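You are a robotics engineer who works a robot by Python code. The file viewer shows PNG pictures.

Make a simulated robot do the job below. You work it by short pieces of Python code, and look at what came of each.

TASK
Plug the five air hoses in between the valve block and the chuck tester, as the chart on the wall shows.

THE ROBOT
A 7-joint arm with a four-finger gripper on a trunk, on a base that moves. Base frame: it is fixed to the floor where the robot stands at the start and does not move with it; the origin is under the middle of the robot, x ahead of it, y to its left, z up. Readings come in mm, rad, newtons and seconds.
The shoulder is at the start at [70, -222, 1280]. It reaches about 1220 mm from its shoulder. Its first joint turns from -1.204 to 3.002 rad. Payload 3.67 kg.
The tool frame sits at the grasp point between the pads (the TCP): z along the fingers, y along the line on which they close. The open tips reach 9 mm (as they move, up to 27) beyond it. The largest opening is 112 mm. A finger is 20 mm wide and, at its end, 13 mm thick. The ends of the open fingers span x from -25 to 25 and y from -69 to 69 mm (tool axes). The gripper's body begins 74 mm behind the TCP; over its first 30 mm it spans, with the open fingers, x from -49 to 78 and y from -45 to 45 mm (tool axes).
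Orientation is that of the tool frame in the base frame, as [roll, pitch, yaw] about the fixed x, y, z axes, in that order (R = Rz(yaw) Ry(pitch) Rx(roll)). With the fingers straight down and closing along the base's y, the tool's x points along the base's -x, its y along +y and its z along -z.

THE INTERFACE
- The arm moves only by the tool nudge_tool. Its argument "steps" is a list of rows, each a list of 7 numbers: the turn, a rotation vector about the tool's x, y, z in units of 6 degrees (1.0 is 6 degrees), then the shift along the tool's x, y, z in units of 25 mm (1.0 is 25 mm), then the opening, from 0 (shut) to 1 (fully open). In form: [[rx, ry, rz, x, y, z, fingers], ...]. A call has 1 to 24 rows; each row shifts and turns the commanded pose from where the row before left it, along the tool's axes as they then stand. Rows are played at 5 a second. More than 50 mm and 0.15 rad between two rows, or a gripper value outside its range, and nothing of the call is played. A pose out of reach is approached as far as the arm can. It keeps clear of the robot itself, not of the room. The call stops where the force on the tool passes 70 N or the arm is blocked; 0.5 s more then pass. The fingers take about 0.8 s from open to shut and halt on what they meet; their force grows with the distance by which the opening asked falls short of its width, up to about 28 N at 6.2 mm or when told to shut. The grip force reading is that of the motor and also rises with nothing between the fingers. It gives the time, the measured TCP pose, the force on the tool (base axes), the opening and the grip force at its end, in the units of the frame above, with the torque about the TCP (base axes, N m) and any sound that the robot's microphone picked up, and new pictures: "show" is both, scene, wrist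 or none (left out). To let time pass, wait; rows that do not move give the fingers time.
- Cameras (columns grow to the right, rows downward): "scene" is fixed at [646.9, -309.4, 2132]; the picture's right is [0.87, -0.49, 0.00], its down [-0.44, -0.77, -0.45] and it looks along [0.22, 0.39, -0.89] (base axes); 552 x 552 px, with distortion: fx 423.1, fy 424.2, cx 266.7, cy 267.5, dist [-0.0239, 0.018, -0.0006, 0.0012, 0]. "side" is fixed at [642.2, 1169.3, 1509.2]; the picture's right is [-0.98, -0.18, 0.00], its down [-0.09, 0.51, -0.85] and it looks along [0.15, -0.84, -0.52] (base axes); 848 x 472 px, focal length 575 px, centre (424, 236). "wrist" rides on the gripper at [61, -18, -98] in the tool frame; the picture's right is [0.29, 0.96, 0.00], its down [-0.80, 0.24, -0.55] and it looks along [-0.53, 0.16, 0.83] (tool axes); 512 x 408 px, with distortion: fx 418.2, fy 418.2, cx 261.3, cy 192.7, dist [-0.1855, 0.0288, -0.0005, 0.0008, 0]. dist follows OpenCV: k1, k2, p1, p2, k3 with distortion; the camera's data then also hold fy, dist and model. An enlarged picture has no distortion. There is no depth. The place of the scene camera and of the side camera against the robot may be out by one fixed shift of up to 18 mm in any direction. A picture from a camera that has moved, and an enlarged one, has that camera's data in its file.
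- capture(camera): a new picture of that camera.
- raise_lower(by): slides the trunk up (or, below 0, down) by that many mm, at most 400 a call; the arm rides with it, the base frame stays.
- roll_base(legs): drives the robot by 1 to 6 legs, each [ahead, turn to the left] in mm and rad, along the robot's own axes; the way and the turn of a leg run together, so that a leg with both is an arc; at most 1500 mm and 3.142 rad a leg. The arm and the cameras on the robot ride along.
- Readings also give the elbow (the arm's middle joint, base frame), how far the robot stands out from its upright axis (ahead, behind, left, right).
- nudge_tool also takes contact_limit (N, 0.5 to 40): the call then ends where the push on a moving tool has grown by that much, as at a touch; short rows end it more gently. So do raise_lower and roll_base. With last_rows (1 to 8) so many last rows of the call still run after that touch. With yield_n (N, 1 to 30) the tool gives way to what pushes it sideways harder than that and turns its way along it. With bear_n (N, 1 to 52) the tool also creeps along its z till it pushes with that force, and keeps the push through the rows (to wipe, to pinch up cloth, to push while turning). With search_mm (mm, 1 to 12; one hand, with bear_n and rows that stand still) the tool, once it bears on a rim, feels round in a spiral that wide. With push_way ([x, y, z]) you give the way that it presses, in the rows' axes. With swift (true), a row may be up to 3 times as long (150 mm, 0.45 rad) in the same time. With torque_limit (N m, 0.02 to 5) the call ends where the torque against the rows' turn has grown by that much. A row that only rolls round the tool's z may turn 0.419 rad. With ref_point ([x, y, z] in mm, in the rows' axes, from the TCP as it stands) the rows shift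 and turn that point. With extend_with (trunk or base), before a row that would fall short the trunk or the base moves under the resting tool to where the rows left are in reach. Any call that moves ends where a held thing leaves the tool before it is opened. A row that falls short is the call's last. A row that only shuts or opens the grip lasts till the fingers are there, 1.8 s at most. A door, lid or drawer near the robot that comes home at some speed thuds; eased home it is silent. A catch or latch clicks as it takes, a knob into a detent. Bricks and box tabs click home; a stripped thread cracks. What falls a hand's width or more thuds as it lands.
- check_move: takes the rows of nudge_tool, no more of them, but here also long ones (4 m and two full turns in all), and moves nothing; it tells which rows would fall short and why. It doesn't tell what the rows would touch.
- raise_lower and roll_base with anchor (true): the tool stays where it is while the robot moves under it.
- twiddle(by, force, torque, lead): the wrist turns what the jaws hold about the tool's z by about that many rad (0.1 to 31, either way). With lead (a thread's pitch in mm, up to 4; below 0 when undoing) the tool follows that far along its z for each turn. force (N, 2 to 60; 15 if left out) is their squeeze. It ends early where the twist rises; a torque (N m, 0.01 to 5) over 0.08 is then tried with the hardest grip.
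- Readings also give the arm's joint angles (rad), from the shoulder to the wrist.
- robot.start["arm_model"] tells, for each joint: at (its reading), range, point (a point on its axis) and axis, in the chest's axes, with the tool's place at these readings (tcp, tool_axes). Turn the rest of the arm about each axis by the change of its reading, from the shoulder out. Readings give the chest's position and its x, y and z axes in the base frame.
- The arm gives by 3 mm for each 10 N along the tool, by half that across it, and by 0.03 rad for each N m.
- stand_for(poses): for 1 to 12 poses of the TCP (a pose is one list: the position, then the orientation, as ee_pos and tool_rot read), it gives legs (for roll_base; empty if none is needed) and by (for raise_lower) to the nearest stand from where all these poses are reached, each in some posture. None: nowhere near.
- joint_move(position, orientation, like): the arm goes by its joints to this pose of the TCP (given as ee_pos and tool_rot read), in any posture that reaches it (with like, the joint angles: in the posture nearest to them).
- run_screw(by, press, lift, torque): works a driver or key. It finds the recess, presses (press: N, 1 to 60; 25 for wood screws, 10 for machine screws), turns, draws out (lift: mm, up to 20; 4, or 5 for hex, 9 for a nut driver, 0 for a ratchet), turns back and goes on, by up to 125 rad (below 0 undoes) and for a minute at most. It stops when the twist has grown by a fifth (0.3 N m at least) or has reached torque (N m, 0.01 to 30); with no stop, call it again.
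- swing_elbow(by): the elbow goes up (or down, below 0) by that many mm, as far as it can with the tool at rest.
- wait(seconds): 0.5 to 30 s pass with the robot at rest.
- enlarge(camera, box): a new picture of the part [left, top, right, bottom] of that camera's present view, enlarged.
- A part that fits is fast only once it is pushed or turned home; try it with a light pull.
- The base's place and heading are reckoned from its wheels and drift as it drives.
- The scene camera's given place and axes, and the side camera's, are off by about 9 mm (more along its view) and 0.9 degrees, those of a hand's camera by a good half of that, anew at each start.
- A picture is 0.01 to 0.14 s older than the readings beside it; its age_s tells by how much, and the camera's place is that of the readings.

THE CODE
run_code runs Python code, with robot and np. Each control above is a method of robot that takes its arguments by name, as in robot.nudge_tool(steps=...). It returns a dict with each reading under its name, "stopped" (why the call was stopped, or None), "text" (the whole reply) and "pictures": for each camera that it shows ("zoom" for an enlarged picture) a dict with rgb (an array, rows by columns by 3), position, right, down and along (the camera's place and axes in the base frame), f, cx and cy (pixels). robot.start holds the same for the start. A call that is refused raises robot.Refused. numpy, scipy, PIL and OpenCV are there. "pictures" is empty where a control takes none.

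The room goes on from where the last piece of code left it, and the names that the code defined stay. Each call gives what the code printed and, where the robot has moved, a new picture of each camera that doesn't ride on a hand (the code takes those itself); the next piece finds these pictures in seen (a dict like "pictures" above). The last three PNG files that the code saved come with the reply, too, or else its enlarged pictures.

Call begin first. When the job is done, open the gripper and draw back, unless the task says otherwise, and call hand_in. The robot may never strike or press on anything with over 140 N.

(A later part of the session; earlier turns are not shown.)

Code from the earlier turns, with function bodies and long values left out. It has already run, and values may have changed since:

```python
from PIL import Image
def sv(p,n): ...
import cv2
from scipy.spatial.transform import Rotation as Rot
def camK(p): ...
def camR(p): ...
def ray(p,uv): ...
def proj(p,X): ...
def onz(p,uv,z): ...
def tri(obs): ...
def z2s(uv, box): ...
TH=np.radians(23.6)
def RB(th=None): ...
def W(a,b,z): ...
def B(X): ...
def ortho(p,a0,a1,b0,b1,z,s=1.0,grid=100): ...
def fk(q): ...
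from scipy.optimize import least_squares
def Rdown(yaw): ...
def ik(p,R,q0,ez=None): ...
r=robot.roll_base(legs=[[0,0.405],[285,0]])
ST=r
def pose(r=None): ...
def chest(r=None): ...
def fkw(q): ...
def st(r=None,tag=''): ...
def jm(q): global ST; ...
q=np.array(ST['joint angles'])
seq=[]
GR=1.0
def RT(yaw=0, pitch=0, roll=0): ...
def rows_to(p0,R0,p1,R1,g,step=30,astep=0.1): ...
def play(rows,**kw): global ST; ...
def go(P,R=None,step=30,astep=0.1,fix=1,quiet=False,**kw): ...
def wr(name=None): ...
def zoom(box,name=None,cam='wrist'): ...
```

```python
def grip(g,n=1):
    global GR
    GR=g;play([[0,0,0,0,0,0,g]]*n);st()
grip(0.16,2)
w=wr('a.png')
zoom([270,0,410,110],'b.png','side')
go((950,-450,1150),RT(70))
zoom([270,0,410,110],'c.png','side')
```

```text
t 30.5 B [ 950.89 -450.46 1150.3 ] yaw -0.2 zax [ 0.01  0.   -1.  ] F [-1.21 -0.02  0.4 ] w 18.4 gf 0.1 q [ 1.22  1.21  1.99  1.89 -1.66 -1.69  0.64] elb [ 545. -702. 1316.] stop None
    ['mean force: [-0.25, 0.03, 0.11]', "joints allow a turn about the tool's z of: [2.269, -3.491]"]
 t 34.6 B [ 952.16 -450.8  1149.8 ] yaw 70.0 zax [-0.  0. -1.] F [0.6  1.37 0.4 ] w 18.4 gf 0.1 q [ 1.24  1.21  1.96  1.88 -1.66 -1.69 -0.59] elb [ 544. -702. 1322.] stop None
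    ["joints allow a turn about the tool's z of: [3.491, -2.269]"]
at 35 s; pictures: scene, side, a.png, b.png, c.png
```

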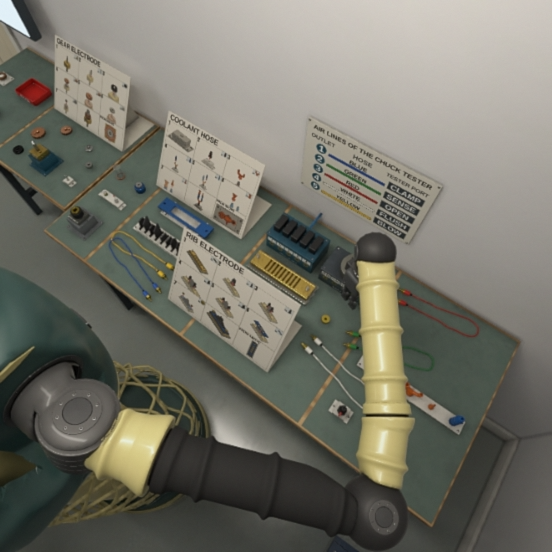

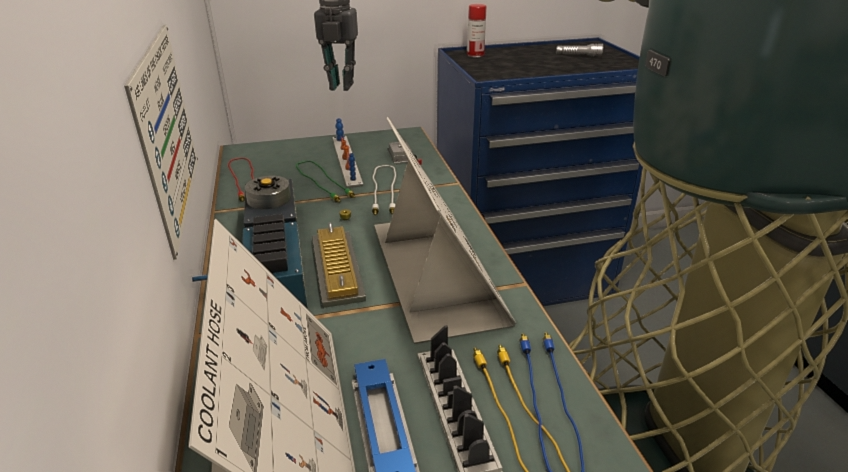

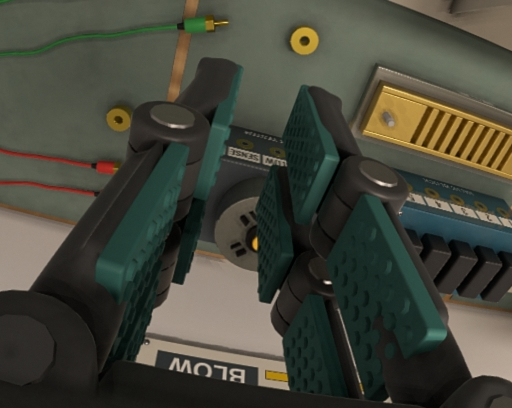

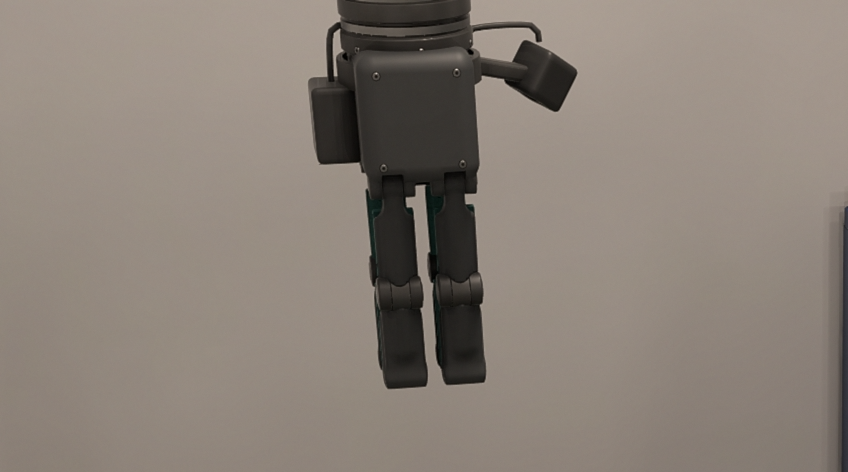

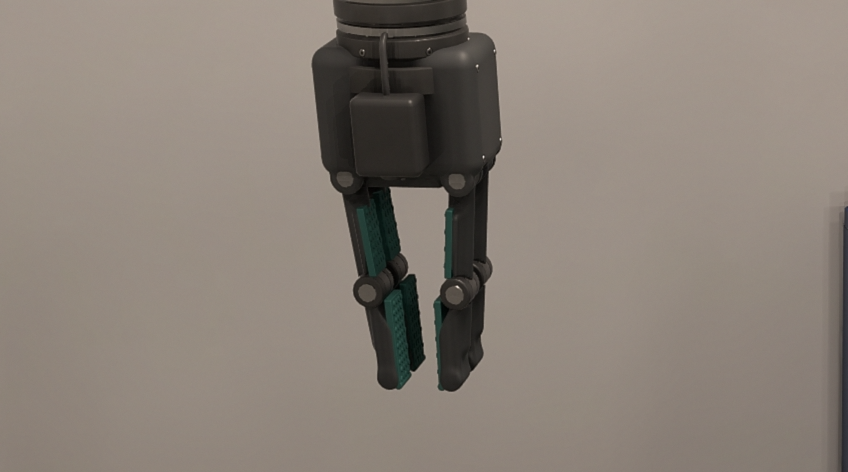

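```python
def clear():
    P,R,pts=fkw(np.array(ST['joint angles']));e=B(pts[3]);w_=B(pts[5])
    S=np.array([[865,b,1078] for b in np.linspace(-366,56,40)]);L=np.linspace(e,w_,40)
    return round(float(np.linalg.norm(S[:,None]-L[None],axis=2).min()))
grip(1.0)
V=[]
def view(P,R,**k):
    go(P,R,fix=0,**k);p=wr();p['q']=np.array(ST['joint angles']);p['ST']=ST;V.append(p);print('   clr',clear(), 'fkerr',B(fkw(p['q'])[0]-p['tp']))
view((1000,-450,1000),RT(40))
view((1010,-440,950),RT(25))
view((1010,-410,930),RT(0))
view((1020,-370,930),RT(-25))
view((990,-430,960),RT(0,15))
view((1020,-400,980),RT(-10,-10))
def sheet(ps,name,cols=3):
    ims=[np.asarray(p['rgb']).astype('uint8') if isinstance(p,dict) else p for p in ps]
    while len(ims)%cols: ims.append(np.zeros_like(ims[0]))
    Image.fromarray(np.vstack([np.hstack(ims[i:i+cols]) for i in range(0,len(ims),cols)])).save(name)
sheet(V,'a.png')
```

```text
t 35.7 B [ 951.23 -450.94 1150.1 ] yaw 69.9 zax [ 0.   -0.01 -1.  ] F [0.75 0.22 0.3 ] w 112.1 gf 0.1 q [ 1.24  1.21  1.97  1.89 -1.66 -1.69 -0.59] elb [ 546. -702. 1318.] stop None
    ['mean force: [-0.2, 0.03, 0.0]', "joints allow a turn about the tool's z of: [3.491, -2.269]"]
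 t 37.4 B [1000.24 -447.91  999.3 ] yaw 40.4 zax [-0.  0. -1.] F [0.23 0.77 0.7 ] w 112.1 gf 0.1 q [ 1.09  1.1   1.89  1.72 -1.79 -1.49 -0.13] elb [ 578. -678. 1270.] stop None
    ["joints allow a turn about the tool's z of: [3.142, -2.793]"]
   clr 203 fkerr [-1.43  0.45  0.87]
 t 38.5 B [1009.07 -438.67  951.1 ] yaw 24.7 zax [-0.  0. -1.] F [-1.05 -0.41  0.6 ] w 112.1 gf 0.1 q [ 1.04  1.06  1.88  1.66 -1.84 -1.44  0.14] elb [ 593. -663. 1247.] stop None
    ["joints allow a turn about the tool's z of: [2.967, -3.142]"]
   clr 172 fkerr [ 0.12 -1.83  1.18]
 t 39.9 B [1010.06 -411.93  929.8 ] yaw 0.1 zax [-0.01  0.   -1.  ] F [-0.3  -0.19 -0.1 ] w 112.1 gf 0.0 q [ 1.01  1.02  1.88  1.66 -1.87 -1.43  0.61] elb [ 601. -651. 1232.] stop None
    ["joints allow a turn about the tool's z of: [2.443, -3.665]"]
   clr 144 fkerr [-0.12 -0.37 -0.89]
 t 41.4 B [1018.76 -368.8   930.8 ] yaw -25.2 zax [ 0.   -0.01 -1.  ] F [1.12 0.06 1.5 ] w 112.1 gf 0.2 q [ 1.    0.95  1.91  1.67 -1.91 -1.47  1.1 ] elb [ 620. -634. 1212.] stop None
    ["joints allow a turn about the tool's z of: [1.92, -4.014]"]
   clr 125 fkerr [1.09 0.53 0.09]
 t 42.9 B [ 991.25 -431.76  958.1 ] yaw 0.5 zax [ 0.27  0.   -0.96] F [-0.05  0.13  0.1 ] w 112.1 gf 0.0 q [ 0.95  1.17  1.91  1.86 -2.04 -1.2   0.69] elb [ 535. -694. 1257.] stop None
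    ["joints allow a turn about the tool's z of: [2.443, -3.665]"]
   clr 131 fkerr [-2.03  1.08 -0.61]
 t 45.0 B [1021.59 -401.03  978.9 ] yaw -9.9 zax [-0.18  0.04 -0.98] F [-0.07 -1.17  0.4 ] w 112.1 gf 0.2 q [ 1.09  0.95  1.91  1.57 -1.72 -1.64  0.74] elb [ 637. -632. 1239.] stop None
    ["joints allow a turn about the tool's z of: [2.269, -3.665]"]
   clr 184 fkerr [-0.72  0.62  0.54]
at 45 s; pictures: scene, side, a.png
```

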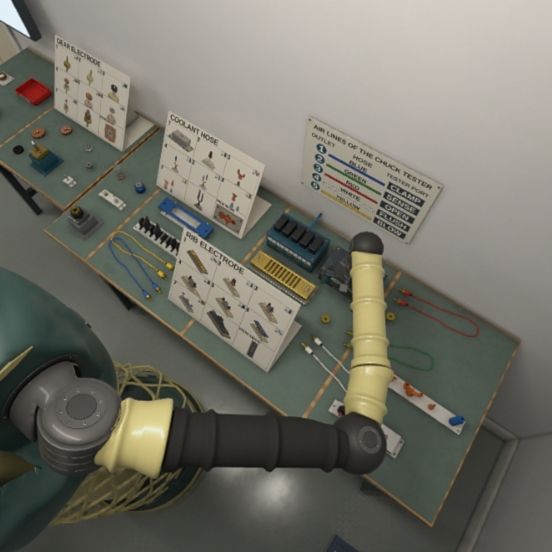

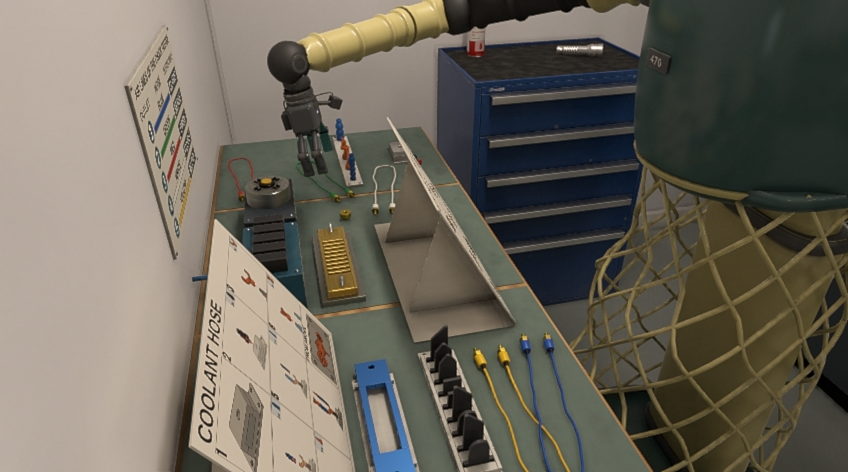

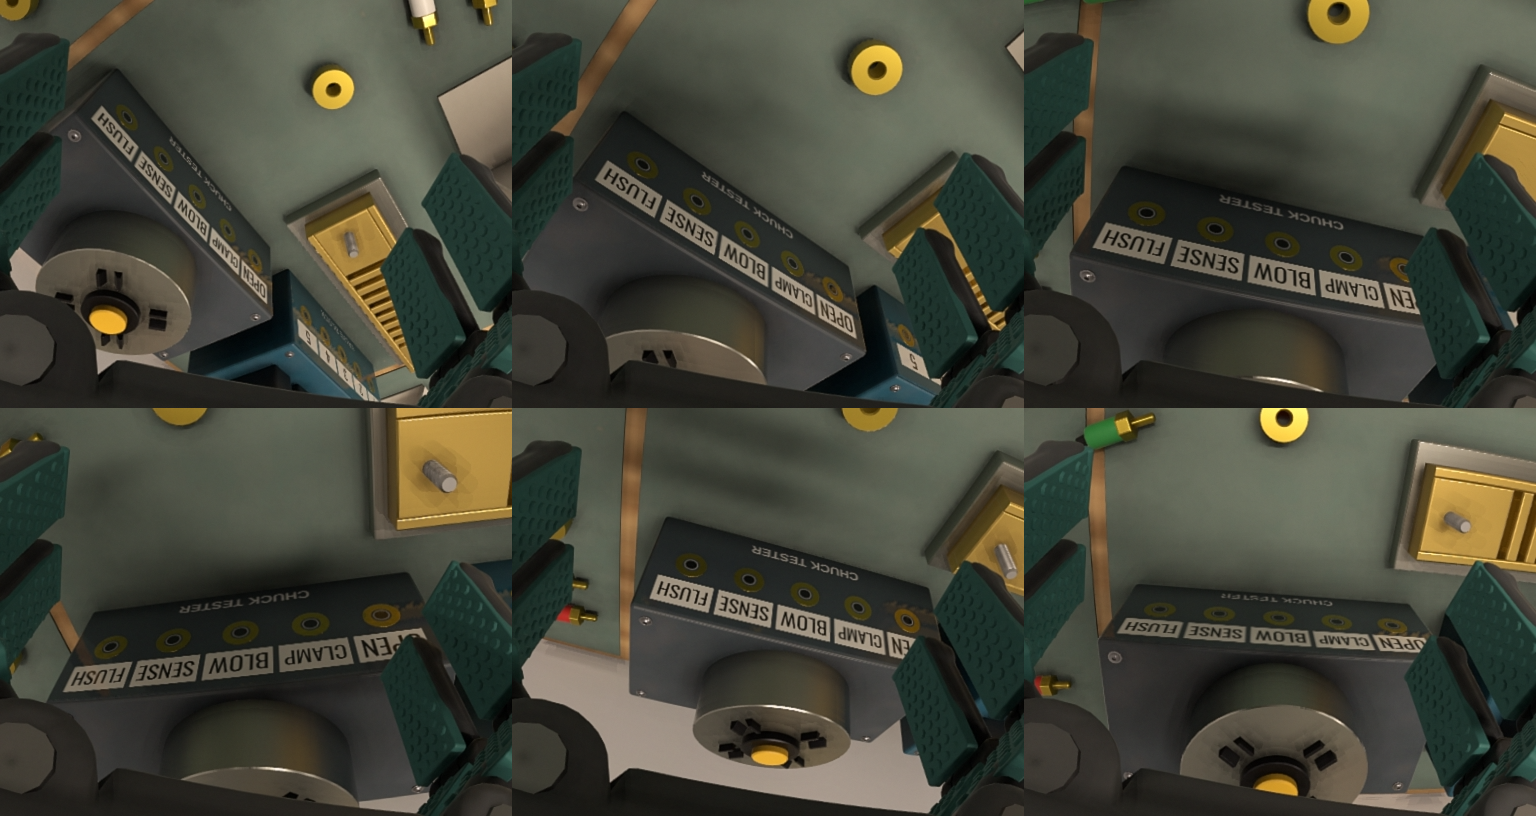

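```python
ST=robot.swing_elbow(by=130);st()
view((1020,-300,980),RT(0))
view((1015,-270,940),RT(20))
view((1015,-220,930),RT(0))
view((1015,-160,930),RT(0))
view((1020,-130,945),RT(-25))
view((1020,-190,1000),RT(0,10))
sheet(V[6:],'a.png')
```

```text
t 47.0 B [1021.17 -400.74  979.1 ] yaw -9.9 zax [-0.18  0.04 -0.98] F [-0.18  0.08 -0.4 ] w 112.1 gf 0.0 q [ 1.54  0.96  1.26  1.57 -1.46 -1.36  0.74] elb [ 667. -633. 1358.] stop None
 t 48.9 B [1019.5  -300.16  981.2 ] yaw -0.2 zax [ 0. -0. -1.] F [ 0.12  0.27 -0.1 ] w 112.1 gf 0.0 q [ 1.57  0.89  1.23  1.74 -1.64 -1.24  0.85] elb [ 690. -614. 1365.] stop None
    ["joints allow a turn about the tool's z of: [2.094, -3.84]"]
   clr 180 fkerr [-0.2  -0.32 -0.15]
 t 50.8 B [1013.72 -269.92  938.5 ] yaw 20.0 zax [-0. -0. -1.] F [0.52 0.43 0.8 ] w 112.1 gf 0.1 q [ 1.54  0.83  1.18  1.73 -1.66 -1.17  0.56] elb [ 715. -590. 1353.] stop None
    ["joints allow a turn about the tool's z of: [2.443, -3.491]"]
   clr 149 fkerr [-0.18  1.82  0.08]
 t 52.0 B [1015.51 -219.63  929.7 ] yaw -0.4 zax [ 0.  0. -1.] F [ 0.05 -0.13 -0.1 ] w 112.1 gf 0.1 q [ 1.53  0.76  1.18  1.72 -1.67 -1.16  0.98] elb [ 739. -562. 1347.] stop None
    ["joints allow a turn about the tool's z of: [1.92, -3.84]"]
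   clr 149 fkerr [0.29 2.65 2.28]
 t 52.9 B [1012.89 -161.41  930.8 ] yaw 0.2 zax [-0.  0. -1.] F [-0.13  0.71 -0.7 ] w 112.1 gf 0.1 q [ 1.52  0.67  1.18  1.71 -1.67 -1.16  1.06] elb [ 771. -525. 1347.] stop None
    ["joints allow a turn about the tool's z of: [1.92, -4.014]"]
   clr 151 fkerr [-0.57  1.92  0.74]
 t 54.3 B [1023.35 -129.75  945.4 ] yaw -25.0 zax [ 0. -0. -1.] F [ 0.64  0.7  -0.6 ] w 112.1 gf 0.1 q [ 1.53  0.62  1.2   1.7  -1.66 -1.19  1.52] elb [ 781. -504. 1347.] stop None
    ["joints allow a turn about the tool's z of: [1.396, -4.538]"]
   clr 167 fkerr [-0.92  0.63  0.71]
 t 55.9 B [1017.73 -189.06  998.6 ] yaw 0.3 zax [ 0.17 -0.01 -0.98] F [ 0.19 -1.06  0.  ] w 112.1 gf 0.1 q [ 1.66  0.76  1.15  1.87 -1.79 -1.13  1.15] elb [ 738. -562. 1391.] stop None
    ["joints allow a turn about the tool's z of: [1.92, -4.189]"]
   clr 180 fkerr [0.77 2.39 0.32]
at 56 s; pictures: scene, side, a.png
```

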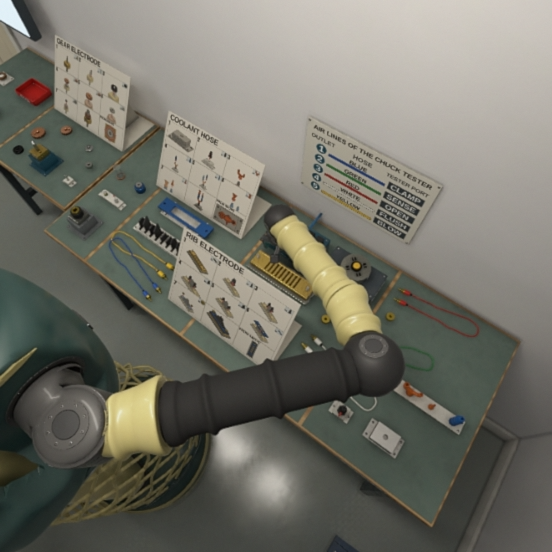

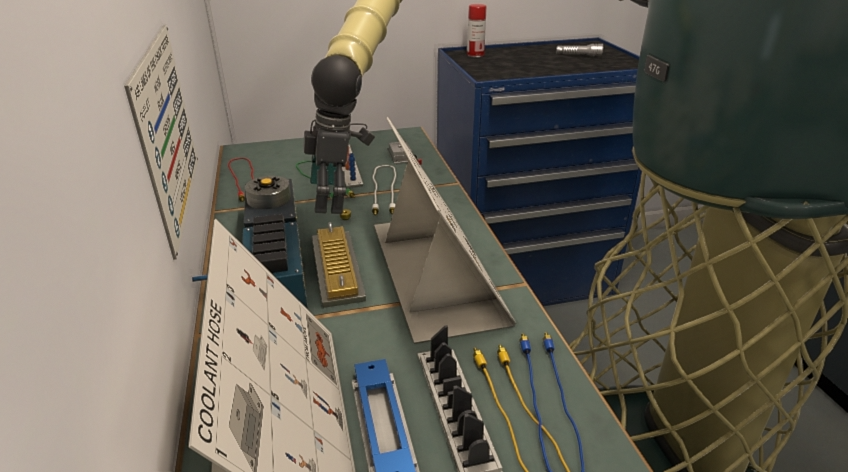

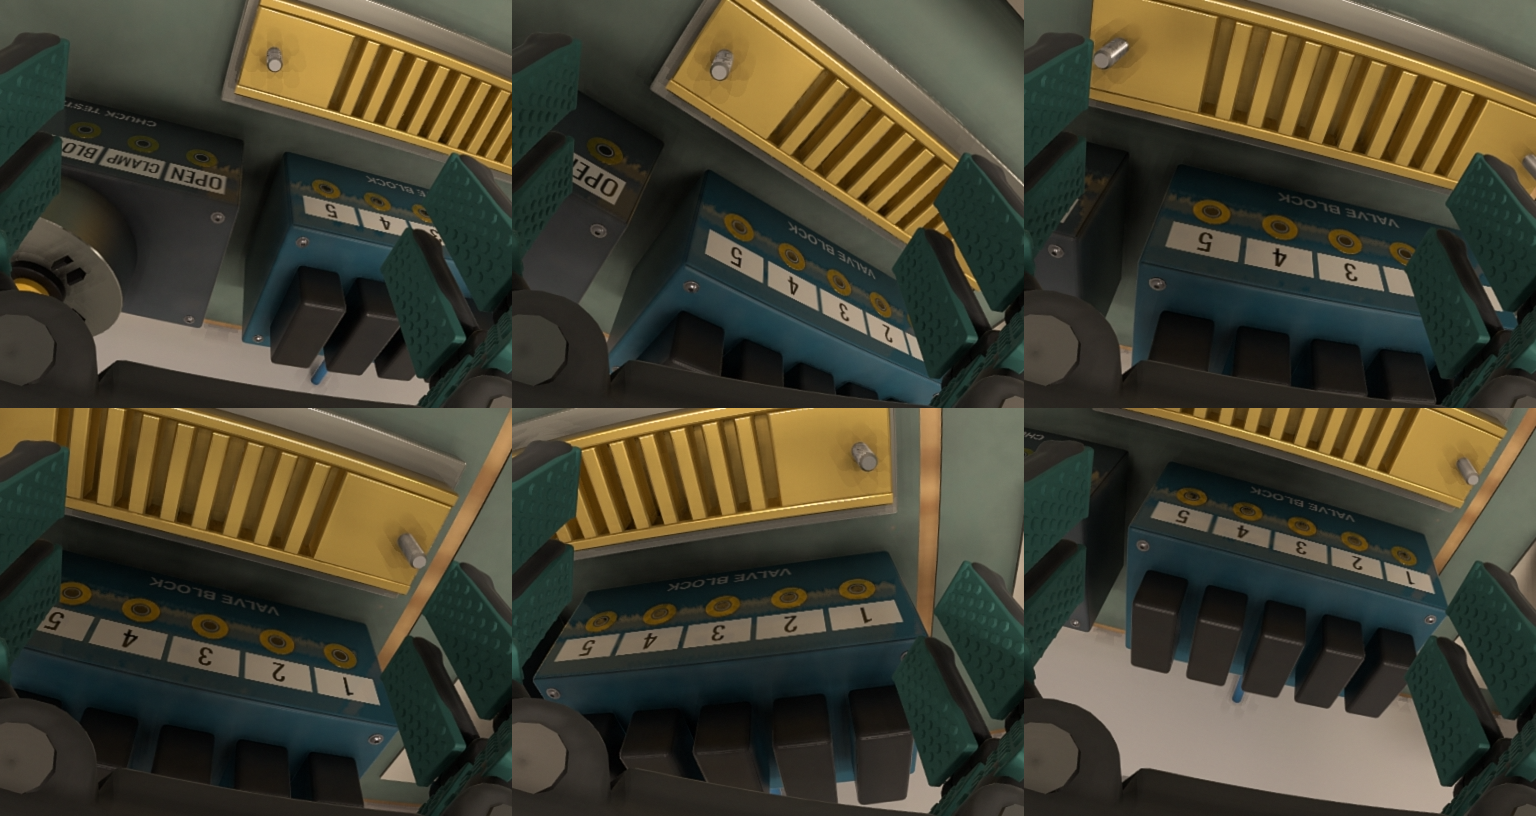

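```python
OB={0:dict(T5=(126,118),T4=(163,158),T3=(197,196),T2=(227,230),T1=(254,261),sTR=(74,135),sTL=(256,317),nut=(333,89),pin2=(353,252),sVR=(290,354)),
1:dict(T5=(642,164),T4=(696,201),T3=(747,234),T2=(792,263),T1=(831,289),sTR=(580,204),sTL=(847,356),nut=(877,70),sVR=(896,387)),
2:dict(T5=(1146,213),T4=(1215,229),T3=(1282,244),T2=(1346,258),sTR=(1088,276),nut=(1338,13)),
3:dict(T5=(110,647),T4=(173,640),T3=(240,632),T2=(310,623),T1=(381,615),sTL=(419,788),pin2=(449,484)),
4:dict(T5=(691,565),T4=(749,579),T3=(805,594),T2=(858,607),T1=(907,620),sTR=(645,621),sTL=(866,738),pin2=(1011,575)),
5:dict(T5=(1159,609),T4=(1218,613),T3=(1278,618),T2=(1336,622),T1=(1392,625),sTR=(1114,657),nut=(1284,418),pin2=(1464,526)),
6:dict(T3=(86,129),T2=(143,143),T1=(202,158),sTL=(217,217),V5=(326,188),V4=(376,201),sVR=(302,241),pin2=(274,65)),
7:dict(T1=(605,151),sTL=(598,231),V5=(739,226),V4=(792,257),V3=(839,283),V2=(881,305),sVR=(691,287),pin2=(720,72)),
8:dict(sTL=(1055,251),V5=(1212,212),V4=(1280,227),V3=(1345,241),sVR=(1157,284),pin2=(1102,60)),
9:dict(V5=(71,593),V4=(140,609),V3=(210,625),V2=(277,641),V1=(340,656),sVL=(375,739),pin1=(419,562)),
10:dict(V5=(602,620),V4=(660,613),V3=(722,606),V2=(789,597),V1=(857,589),sVR=(552,693),pin1=(869,463)),
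11:dict(V5=(1191,496),V4=(1247,511),V3=(1302,526),V2=(1354,541),V1=(1403,555),sVR=(1142,546),sVL=(1430,619),pin1=(1473,479))}
OB={i:{k:np.array([u%512,v%408],float) for k,(u,v) in d.items()} for i,d in OB.items()}
# nominal hand-eye
tc=np.array([p['tR'].T@(p['position']-p['tp']) for p in V]);print(tc.mean(0),tc.std(0))
Rc=Rot.from_matrix([p['tR'].T@camR(p).T for p in V]);Rcn=Rc.mean().as_matrix();print(Rcn.round(4),(Rc*Rc.mean().inv()).as_rotvec().std(0)*1000)
tcn=tc.mean(0)
def cam_from(p,tp,tR,t_c,R_c):
    q=dict(p);q['position']=tp+tR@t_c;M=tR@R_c;q['right'],q['down'],q['along']=M[:,0],M[:,1],M[:,2];return q
def BA(OB,V,sp=1.0,sr=0.003,spx=0.7):
    names=sorted({k for d in OB.values() for k in d});idx=list(OB)
    X0=np.array([tri([(V[i],OB[i][n]) for i in OB if n in OB[i]])[0] for n in names])
    def unpack(x): return tcn+x[:3],Rcn@Rot.from_rotvec(x[3:6]/100).as_matrix(),x[6:6+6*len(idx)].reshape(-1,6),X0+x[6+6*len(idx):].reshape(-1,3)
    def cams(x):
        t,R,d,X=unpack(x)
        return {i:cam_from(V[i],V[i]['tp']+d[j,:3],Rot.from_rotvec(d[j,3:]/100).as_matrix()@V[i]['tR'],t,R) for j,i in enumerate(idx)}
    def f(x):
        t,R,d,X=unpack(x);C=cams(x);r=[]
        for i in idx:
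            ks=list(OB[i]);r.append(((proj(C[i],X[[names.index(k) for k in ks]])-np.array([OB[i][k] for k in ks]))/spx).ravel())
        return np.concatenate(r+[(d[:,:3]/sp).ravel(),(d[:,3:]/100/sr).ravel(),x[:3]/5,x[3:6]/1.0])
    s=least_squares(f,np.zeros(6+6*len(idx)+3*len(names)),loss='soft_l1',f_scale=2)
    t,R,d,X=unpack(s.x);n=2*sum(len(v) for v in OB.values())
    cov=np.linalg.inv(s.jac.T@s.jac)
    print('px rms',np.sqrt(np.mean(s.fun[:n]**2))*spx,'he',s.x[:6],'sd',np.sqrt(np.diag(cov))[:6],'pose sd',d.std(0))
    return t,R,d,dict(zip(names,X)),cams(s.x)
TC,RC,dd,PTS,CAMS=BA(OB,V)
print(dd)
for k,x in PTS.items(): print(k,B(x))
```

```text
[ 61.9  -18.31 -96.87] [0.86 0.94 0.93]
[[ 0.29 -0.8  -0.53]
 [ 0.96  0.24  0.16]
 [-0.   -0.55  0.83]] [1.26 1.93 1.42]
px rms 9.698721056139934 he [ 1.47  2.61 -0.53 -1.21  0.43 -1.12] sd [1.46 1.42 2.82 0.48 0.42 0.34] pose sd [0.6  0.59 0.64 0.12 0.12 0.13]
[[-0.51 -0.44 -0.16 -0.17  0.25 -0.06]
 [ 1.26  0.03  0.08 -0.    0.06 -0.06]
 [ 0.39 -0.07 -0.64 -0.03  0.02 -0.22]
 [ 0.41  0.47 -1.   -0.14 -0.29  0.24]
 [-0.87 -0.41 -0.99 -0.11 -0.05  0.15]
 [-0.71  0.48  0.4   0.03  0.1   0.02]
 [-0.49 -0.01  0.55  0.03  0.06  0.02]
 [-0.26  0.57 -0.22 -0.04 -0.02  0.18]
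 [-0.13 -0.82  1.32 -0.08 -0.08 -0.05]
 [ 0.27  0.74  0.04  0.06 -0.05  0.06]
 [ 0.02 -1.25  0.24 -0.14 -0.07 -0.  ]
 [ 0.72  0.56  0.4   0.27 -0.02 -0.18]]
T1 [1085.9  -313.77  859.34]
T2 [1086.27 -349.84  859.59]
T3 [1086.96 -385.79  859.73]
T4 [1087.9  -421.98  859.48]
T5 [1088.24 -457.92  860.24]
V1 [1080.69  -91.16  860.62]
V2 [1080.88 -126.93  860.96]
V3 [1081.7  -162.76  860.85]
V4 [1082.96 -198.5   860.09]
V5 [1083.8  -234.33  859.75]
nut [ 972.75 -395.45  836.91]
pin1 [1010.53  -86.36  874.27]
pin2 [1014.47 -291.17  872.71]
sTL [1094.88 -298.5   901.07]
sTR [1098.72 -473.66  900.24]
sVL [1089.08  -75.98  906.69]
sVR [1093.29 -250.31  906.07]
at 56 s; pictures: none, as the robot has not moved
```

```python
for i in OB:
    for k in list(OB[i]):
        e=proj(CAMS[i],PTS[k])[0]-OB[i][k]
        if np.linalg.norm(e)>2: print(i,k,e)
        if np.linalg.norm(e)>8: del OB[i][k]
TC,RC,dd,PTS,CAMS=BA(OB,V,sp=0.7,sr=0.002,spx=0.5)
for g in 'TV':
    d=PTS[g+'1']-PTS[g+'5'];print(g,np.degrees(np.arctan2(-d[0],d[1])),np.linalg.norm(d)/4)
d=PTS['V1']+PTS['V2']-PTS['T5']-PTS['T4'];print(np.degrees(np.arctan2(-d[0],d[1])))
TH0=TH;TH=np.arctan2(-d[0],d[1])
for k,x in PTS.items(): print(k,B(x))
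def face(p,a,b0,b1,z0,z1,s=4):
    bb=np.arange(b1,b0,-1/s);zz=np.arange(z1,z0,-1/s);Z,B_=np.meshgrid(zz,bb,indexing='ij')
    X=np.stack([np.full(Z.size,a),B_.ravel(),Z.ravel()],1)@RB().T
    uv=fproj(p,X)
    return cv2.remap(np.asarray(p['rgb']).astype('uint8'),uv[:,0].reshape(Z.shape).astype('f4'),uv[:,1].reshape(Z.shape).astype('f4'),cv2.INTER_CUBIC)
def fproj(p,X):
    K,D=camK(p);Xc=(np.atleast_2d(X)-np.array(p['position']))@camR(p).T
    x=Xc[:,0]/Xc[:,2];y=Xc[:,1]/Xc[:,2];r2=x*x+y*y
    k=1+D[0]*r2+D[1]*r2*r2
    return np.stack([K[0,0]*(x*k+2*D[2]*x*y+D[3]*(r2+2*x*x))+K[0,2],K[1,1]*(y*k+D[2]*(r2+2*y*y)+2*D[3]*x*y)+K[1,2]],1)
aT=np.mean([B(PTS['T%d'%i])[0] for i in range(1,6)]);aV=np.mean([B(PTS['V%d'%i])[0] for i in range(1,6)])
bT=B(PTS['T3'])[1];bV=B(PTS['V3'])[1]
sheet([face(CAMS[i],aT,bT-100,bT+100,815,905,3) for i in range(6)],'a.png',2)
sheet([face(CAMS[i],aV,bV-100,bV+100,815,910,3) for i in range(6,12)],'b.png',2)
```

```text
3 sTL [  14.75 -103.38]
4 sTL [ 61.29 -51.12]
px rms 0.3585137311391368 he [ 0.16  2.32 -0.18 -0.79  0.68 -0.99] sd [1.08 1.05 2.23 0.35 0.31 0.25] pose sd [0.56 0.58 0.5  0.1  0.07 0.11]
T 24.33454220647736 36.01832259730933
V 24.782448035517806 35.776130618317865
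24.76859475937559
T1 [1079.56 -335.85  858.69]
T2 [1078.91 -372.09  859.35]
T3 [1078.82 -407.98  859.53]
T4 [1078.79 -444.11  859.52]
T5 [1078.47 -479.91  860.12]
V1 [1078.88 -113.3   859.68]
V2 [1078.38 -149.08  859.86]
V3 [1078.4  -184.94  859.82]
V4 [1078.83 -220.64  859.17]
V5 [1078.91 -256.4   858.85]
nut [ 964.66 -415.22  836.89]
pin1 [1008.82 -107.18  873.78]
pin2 [1008.82 -311.72  872.31]
sTL [1088.22 -320.21  900.2 ]
sTR [1088.68 -495.79  900.05]
sVL [1087.6   -98.48  905.87]
sVR [1088.13 -272.56  905.15]
at 56 s; pictures: a.png, b.png
```

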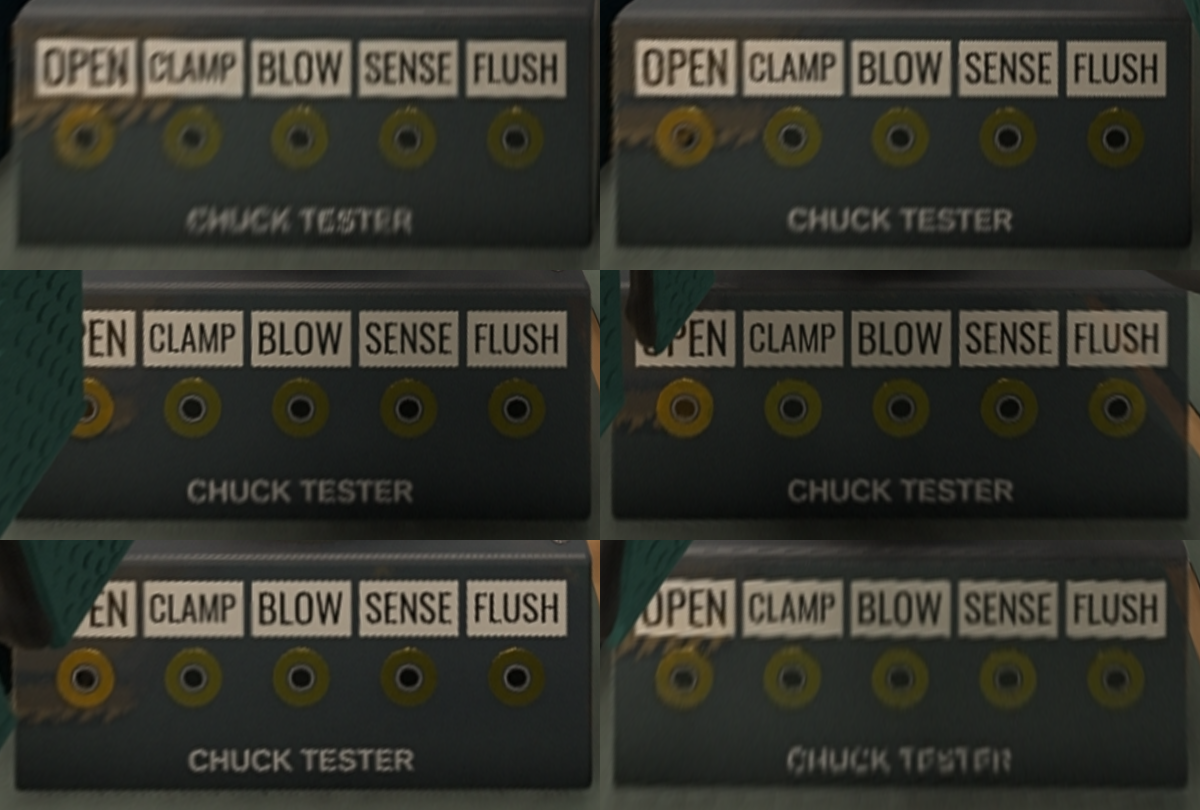

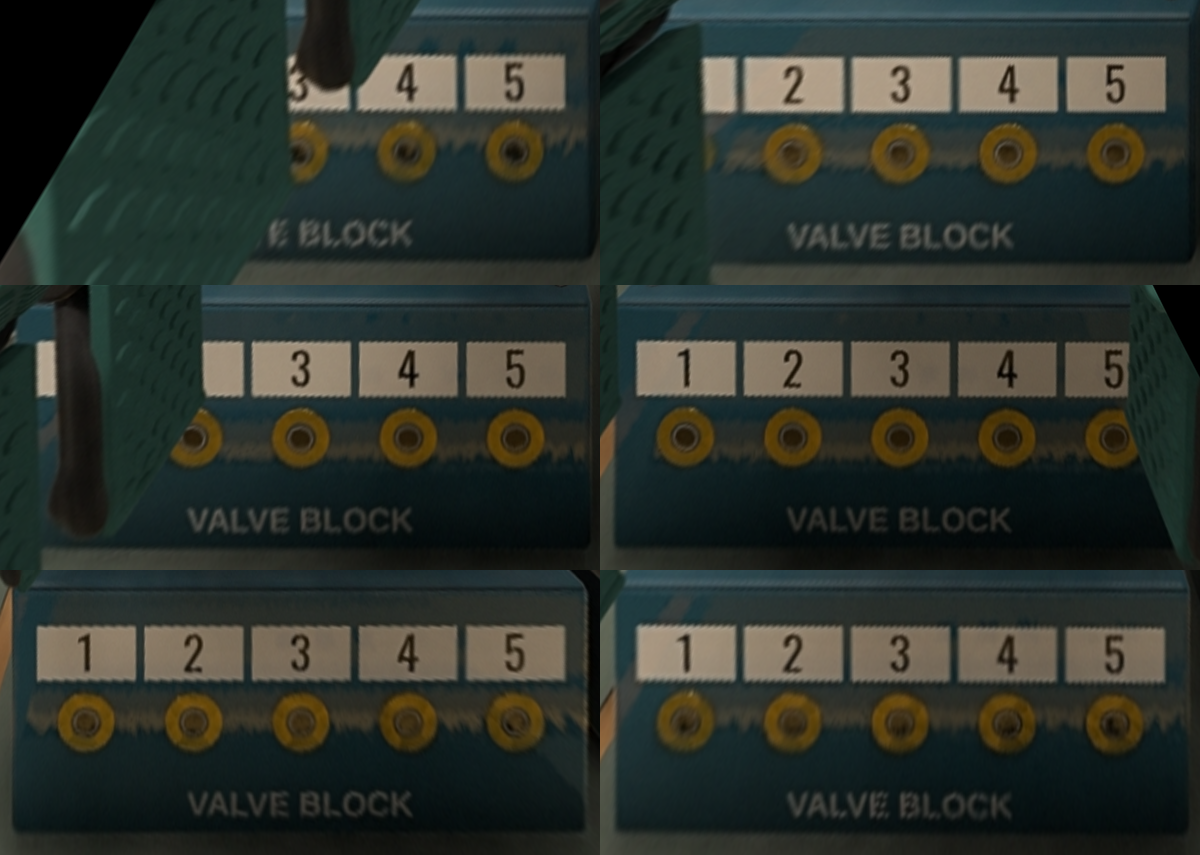

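```python
AF=1078.7;ZP=859.5
PORT={'V%d'%(i+1):-184.9-35.9*(i-2) for i in range(5)};PORT.update({'T%d'%(i+1):-408.0-35.95*(i-2) for i in range(5)})
def ncc(a,b):
    m=(a.sum(2)>150)&(b.sum(2)>150)|True
    a=a.astype(float).mean(2);b=b.astype(float).mean(2);a=a-a.mean();b=b-b.mean();return (a*b).sum()/np.sqrt((a*a).sum()*(b*b).sum())
for z in np.arange(840,860,1.):
    I=[ortho(CAMS[i],1003,1038,-265,-200,z,3,0) for i in (6,7,8,9)]
    print(z,[round(ncc(I[a],I[b]),3) for a,b in ((0,1),(0,2),(1,2),(0,3),(2,3))])
sheet([ortho(CAMS[i],960,1090,-350,-70,850,2.5,20) for i in (6,7,8,9,10,3)],'a.png',2)
# fixed cameras: bring them into the present base frame
old=np.array([[1047.7,7.59,833.92],[963.87,307.55,863.82],[1046.09,119.56,867.05],[1033.22,347.38,895.48],[1104.11,187.54,896.38]])
new=np.array([PTS[k] for k in ('nut','pin1','pin2','sVL','sVR')]);print(new-old)
```

```text
840.0 [np.float64(0.935), np.float64(0.097), np.float64(0.112), np.float64(-0.691), np.float64(0.268)]
841.0 [np.float64(0.94), np.float64(0.175), np.float64(0.201), np.float64(-0.529), np.float64(0.354)]
842.0 [np.float64(0.945), np.float64(0.258), np.float64(0.295), np.float64(-0.355), np.float64(0.439)]
843.0 [np.float64(0.949), np.float64(0.347), np.float64(0.394), np.float64(-0.181), np.float64(0.526)]
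844.0 [np.float64(0.952), np.float64(0.436), np.float64(0.492), np.float64(-0.014), np.float64(0.613)]
845.0 [np.float64(0.954), np.float64(0.525), np.float64(0.589), np.float64(0.149), np.float64(0.699)]
846.0 [np.float64(0.954), np.float64(0.613), np.float64(0.681), np.float64(0.31), np.float64(0.778)]
847.0 [np.float64(0.953), np.float64(0.697), np.float64(0.768), np.float64(0.471), np.float64(0.846)]
848.0 [np.float64(0.95), np.float64(0.774), np.float64(0.847), np.float64(0.63), np.float64(0.899)]
849.0 [np.float64(0.947), np.float64(0.848), np.float64(0.915), np.float64(0.781), np.float64(0.93)]
850.0 [np.float64(0.943), np.float64(0.905), np.float64(0.953), np.float64(0.884), np.float64(0.926)]
851.0 [np.float64(0.938), np.float64(0.939), np.float64(0.948), np.float64(0.889), np.float64(0.881)]
852.0 [np.float64(0.931), np.float64(0.944), np.float64(0.896), np.float64(0.775), np.float64(0.808)]
853.0 [np.float64(0.92), np.float64(0.916), np.float64(0.81), np.float64(0.616), np.float64(0.731)]
854.0 [np.float64(0.9), np.float64(0.858), np.float64(0.704), np.float64(0.46), np.float64(0.658)]
855.0 [np.float64(0.884), np.float64(0.777), np.float64(0.6), np.float64(0.3), np.float64(0.583)]
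856.0 [np.float64(0.869), np.float64(0.685), np.float64(0.503), np.float64(0.133), np.float64(0.505)]
857.0 [np.float64(0.854), np.float64(0.587), np.float64(0.408), np.float64(-0.03), np.float64(0.438)]
858.0 [np.float64(0.837), np.float64(0.491), np.float64(0.317), np.float64(-0.183), np.float64(0.384)]
859.0 [np.float64(0.819), np.float64(0.401), np.float64(0.234), np.float64(-0.33), np.float64(0.334)]
[[ 2.17 19.54  2.97]
 [-2.95 17.78  9.96]
 [ 0.53 20.04  5.26]
 [-4.41 18.85 10.39]
 [-1.89 20.86  8.77]]
at 56 s; pictures: a.png
```

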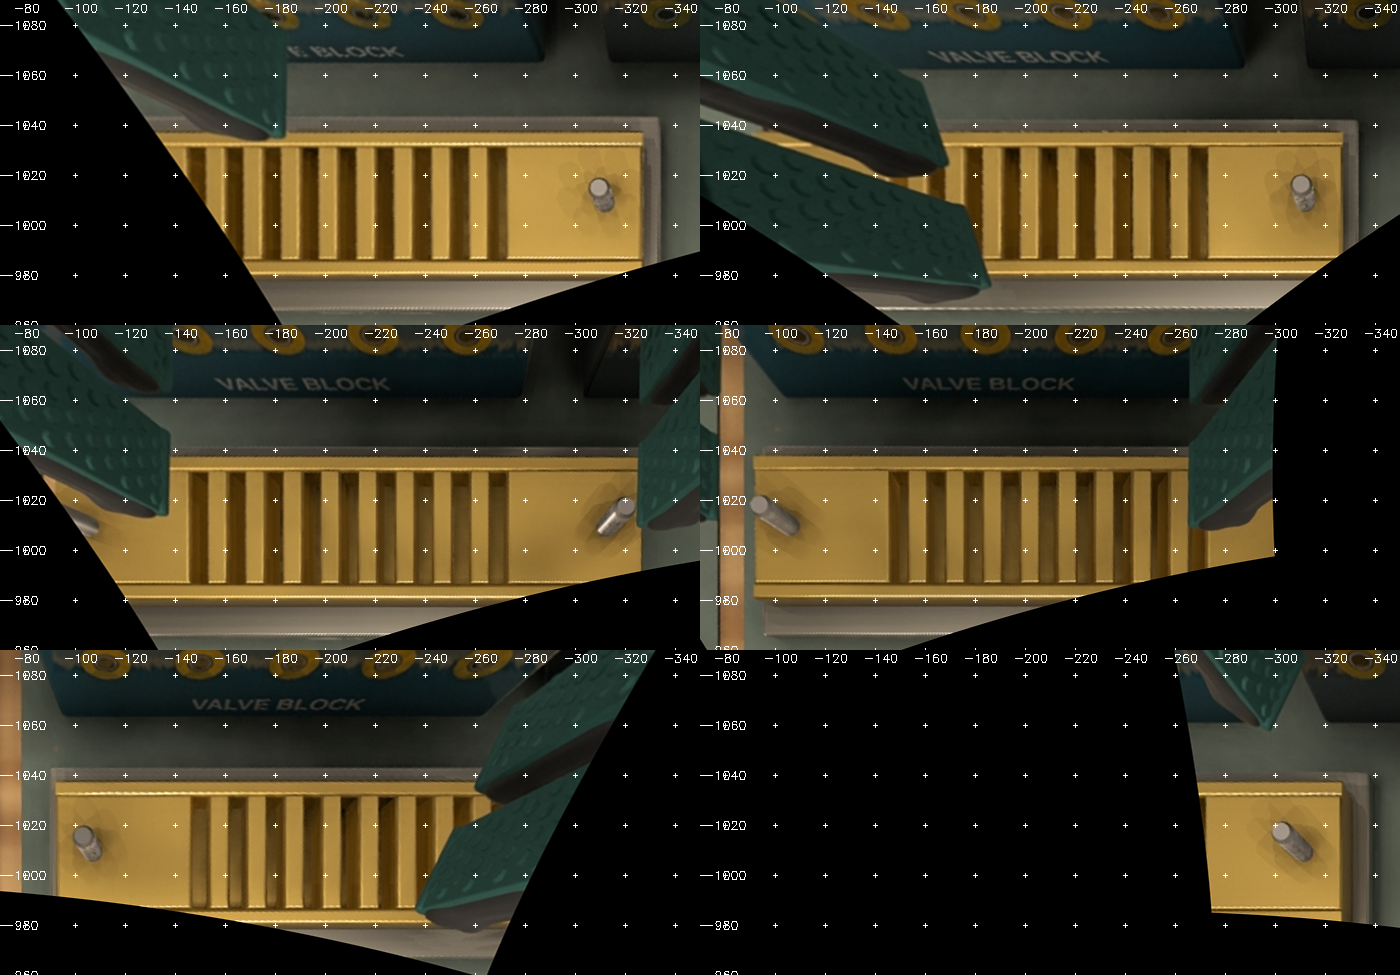

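```python
def cal(p):
    tp=p['tp'];tR=p['tR']
    q=dict(p)
    # average the two noisy readings of the tool pose
    if 'dist' in p:
        Rt2=camR(p).T@Rcn.T;tR=Rot.from_matrix([tR,Rt2]).mean().as_matrix();tp=(tp+np.array(p['position'])-tR@np.array([61.3,-18.2,-97.5]))/2
    q=cam_from(p,tp,tR,TC,RC);q['tp2'],q['tR2']=tp,tR
    return q
print(TC,tcn)
go((1020,-450,1040),RT(0),fix=0)
go((1120,-600,1020),RT(80),fix=0)
V2=[]
for P,R in (((1170,-610,930),RT(90)),((1185,-600,890),RT(90)),((1165,-590,900),RT(60))):
    go(P,R,fix=0);V2.append(cal(wr()))
sheet(V2,'a.png')
sheet([ortho(p,1140,1230,-630,-540,831.5,6,10) for p in V2],'b.png')
```

```text
[ 62.06 -15.99 -97.05] [ 61.9  -18.31 -96.87]
 t 58.2 B [1022.36 -448.7  1042.7 ] yaw -0.2 zax [ 0.  0. -1.] F [-0.34  0.71  0.2 ] w 112.1 gf 0.1 q [ 1.73  1.03  1.13  1.68 -1.52 -1.26  0.59] elb [ 619. -672. 1408.] stop None
    ["joints allow a turn about the tool's z of: [2.443, -3.491]"]
 t 62.1 B [1118.72 -600.76 1018.3 ] yaw 80.1 zax [ 0.  0. -1.] F [1.11 0.26 0.6 ] w 112.1 gf 0.0 q [ 1.61  0.94  1.19  1.18 -1.41 -1.25 -1.23] elb [ 662. -644. 1384.] stop None
    ["joints allow a turn about the tool's z of: [4.189, -1.745]"]
 t 64.1 B [1171.34 -609.18  928.3 ] yaw 89.9 zax [-0.01  0.   -1.  ] F [-0.32  0.26  0.1 ] w 112.1 gf 0.0 q [ 1.46  0.76  1.21  0.84 -1.33 -1.2  -1.55] elb [ 722. -581. 1321.] stop None
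    ["joints allow a turn about the tool's z of: [4.538, -1.396]"]
 t 65.0 B [1185.18 -601.14  888.1 ] yaw 90.3 zax [ 0. -0. -1.] F [ 0.29  0.86 -0.8 ] w 112.1 gf 0.0 q [ 1.4   0.69  1.2   0.73 -1.3  -1.16 -1.6 ] elb [ 741. -552. 1299.] stop None
    ["joints allow a turn about the tool's z of: [4.712, -1.396]"]
 t 67.2 B [1163.55 -590.49  903.3 ] yaw 59.9 zax [-0.  0. -1.] F [0.58 0.06 0.6 ] w 112.1 gf 0.0 q [ 1.44  0.76  1.18  0.89 -1.33 -1.14 -0.99] elb [ 721. -575. 1319.] stop None
    ["joints allow a turn about the tool's z of: [4.014, -1.92]"]
at 67 s; pictures: scene, side, a.png, b.png
```

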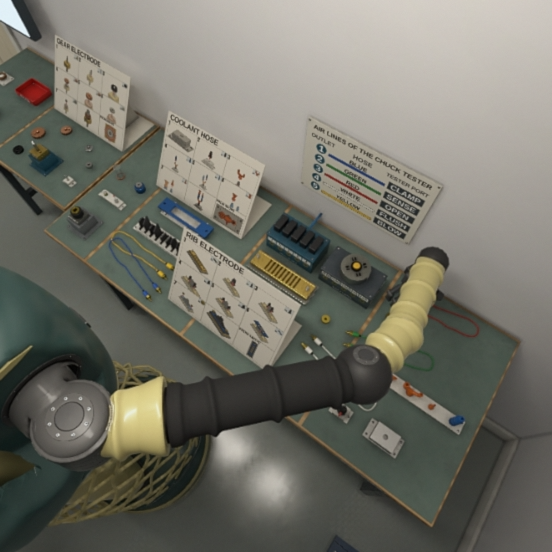

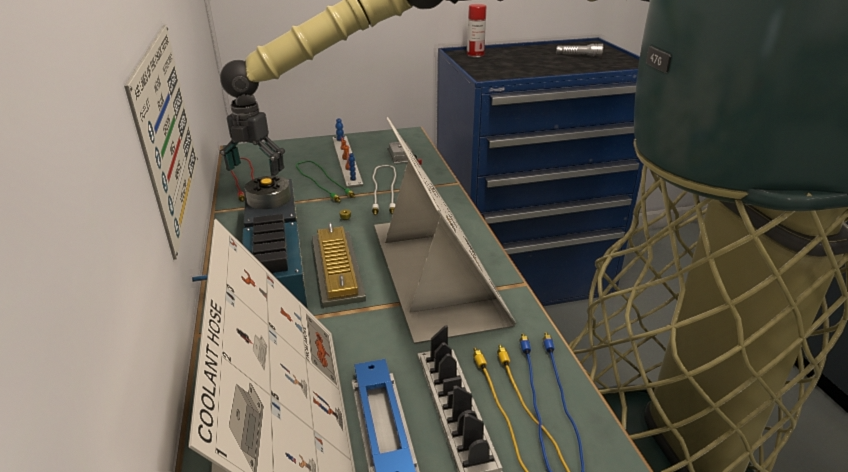

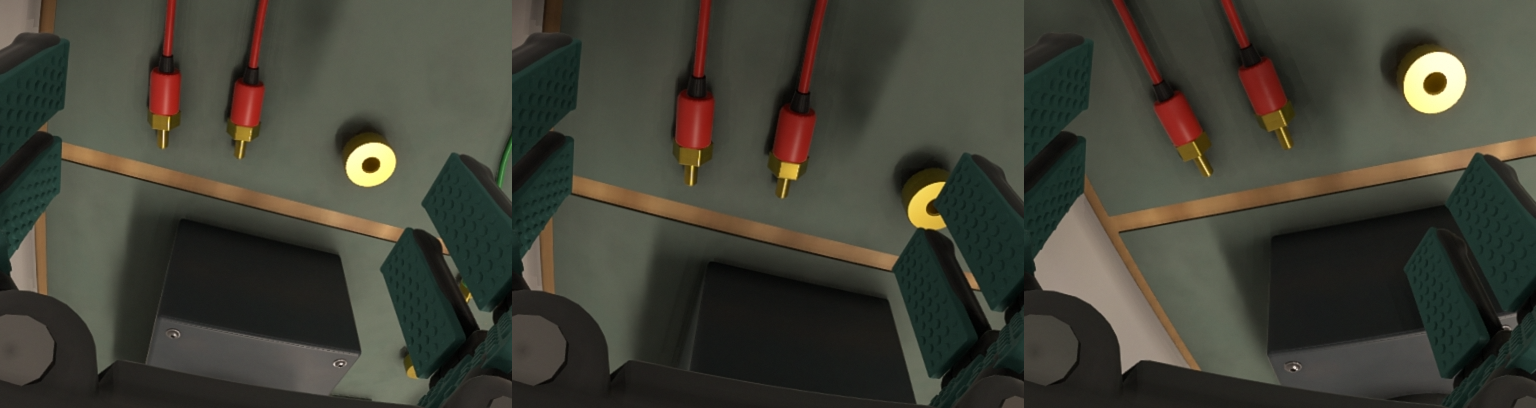

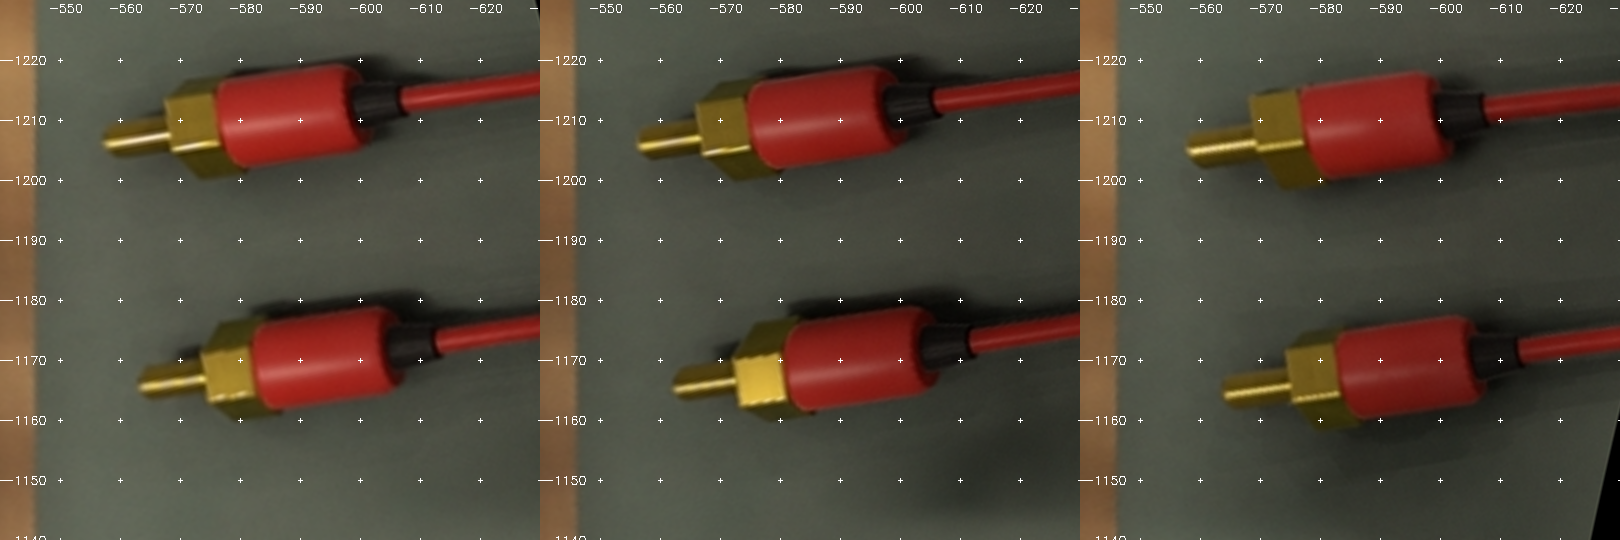

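```python
for n,uv in dict(tipN=[(240,157),(782-512,196),(1288-1024,148)],tipF=[(163,148),(691-512,184),(1209-1024,176)],relN=[(253,68),(801-512,93),(1245-1024,46)]).items():
    X,e=tri(list(zip(V2,uv)));print(n,B(X),e)
go((1135,-660,900),RT(98),fix=0,quiet=True)
grip(0.14)
go((1135,-660,860),RT(98))
play([[0,0,0,0,0,0.04,GR]]*18,contact_limit=3);st()
ST=robot.wait(seconds=0.5);st()
print(ST['text'])
w=wr('a.png')
go((1135,-660,880),RT(98),fix=0)
```

```text
tipN [1165.05 -563.18  830.45] [0.3, 0.5, 0.3]
tipF [1205.66 -556.42  829.81] [0.3, 0.4, 0.3]
relN [1172.45 -611.34  828.06] [0.1, 1.3, 1.3]
 t 70.4 B [1134.56 -659.28  900.4 ] yaw 97.8 zax [ 0.01  0.   -1.  ] F [-0.08 -0.41  0.4 ] w 15.5 gf 0.1 q [ 1.4   0.84  1.24  0.86 -1.35 -1.15 -1.75] elb [ 692. -606. 1313.] stop None
    ['mean force: [-0.26, 0.22, -0.02]', "joints allow a turn about the tool's z of: [4.712, -1.222]"]
 t 71.9 B [1135.8  -661.61  861.6 ] yaw 97.8 zax [ 0.   -0.01 -1.  ] F [ 0.75 -1.01 -0.8 ] w 15.5 gf 0.1 q [ 1.35  0.79  1.22  0.79 -1.32 -1.1  -1.78] elb [ 706. -592. 1292.] stop None
    ["joints allow a turn about the tool's z of: [4.887, -1.222]"]
STOPPED stopped in row 17: the force on the tool changed by as much as was asked; the commanded pose now lies on the row's line, as far along as the tool got
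 t 75.8 B [1133.7  -661.86  846.5 ] yaw 97.8 zax [ 0.   -0.01 -1.  ] F [ 0.43 -0.75 -0.1 ] w 15.5 gf 0.0 q [ 1.33  0.78  1.21  0.76 -1.3  -1.09 -1.8 ] elb [ 709. -587. 1281.] stop stopped in row 17: the force on the tool changed by as much as was asked; the commanded pose now lies on the row's line, as far along as the tool got
    ["joints allow a turn about the tool's z of: [4.887, -1.222]", "stopped in row 17: the force on the tool changed by as much as was asked; the commanded pose now lies on the row's line, as far along as the tool got"]
 t 76.3 B [1133.84 -661.81  846.5 ] yaw 97.8 zax [ 0.   -0.01 -1.  ] F [ 1.08 -0.28 -0.6 ] w 15.5 gf 0.1 q [ 1.33  0.78  1.21  0.76 -1.3  -1.09 -1.79] elb [ 709. -587. 1281.] stop None
    ['mean force: [-0.21, 0.19, -0.12]']
t: 76.3
ee_pos: [1306.8, -125.9, 846.5]
tool_rot: [-3.141, -0.009, -1.002]
force: [1.1, 0.2, -0.6]
mean force: [-0.21, 0.19, -0.12]
ft_torque: [0.0, 0.0, 0.02]
grip_width: 15.5
grasp_force: 0.1
joint angles: [1.333, 0.778, 1.213, 0.757, -1.302, -1.089, -1.794]
elbow: [889.6, -235.8, 1280.9]
trunk travel left (down, up): [-835.0, 5.0]
robot x, y, heading: [254.8, 102.7, 0.401]
stands out: [931.0, 280.0, 300.0, 707.0]
chest position: [257.1, 107.6, 1386.9]
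chest axes: [[0.9214, 0.3886, -0.0004], [-0.3886, 0.9214, 0.0008], [0.0007, -0.0006, 1.0]]
 t 77.1 B [1133.7  -660.42  882.  ] yaw 97.8 zax [ 0.  0. -1.] F [-0.96 -0.66 -0.9 ] w 15.5 gf 0.1 q [ 1.39  0.81  1.2   0.82 -1.3  -1.11 -1.77] elb [ 701. -599. 1302.] stop None
    ["joints allow a turn about the tool's z of: [4.887, -1.222]"]
at 77 s; pictures: scene, side, a.png
```

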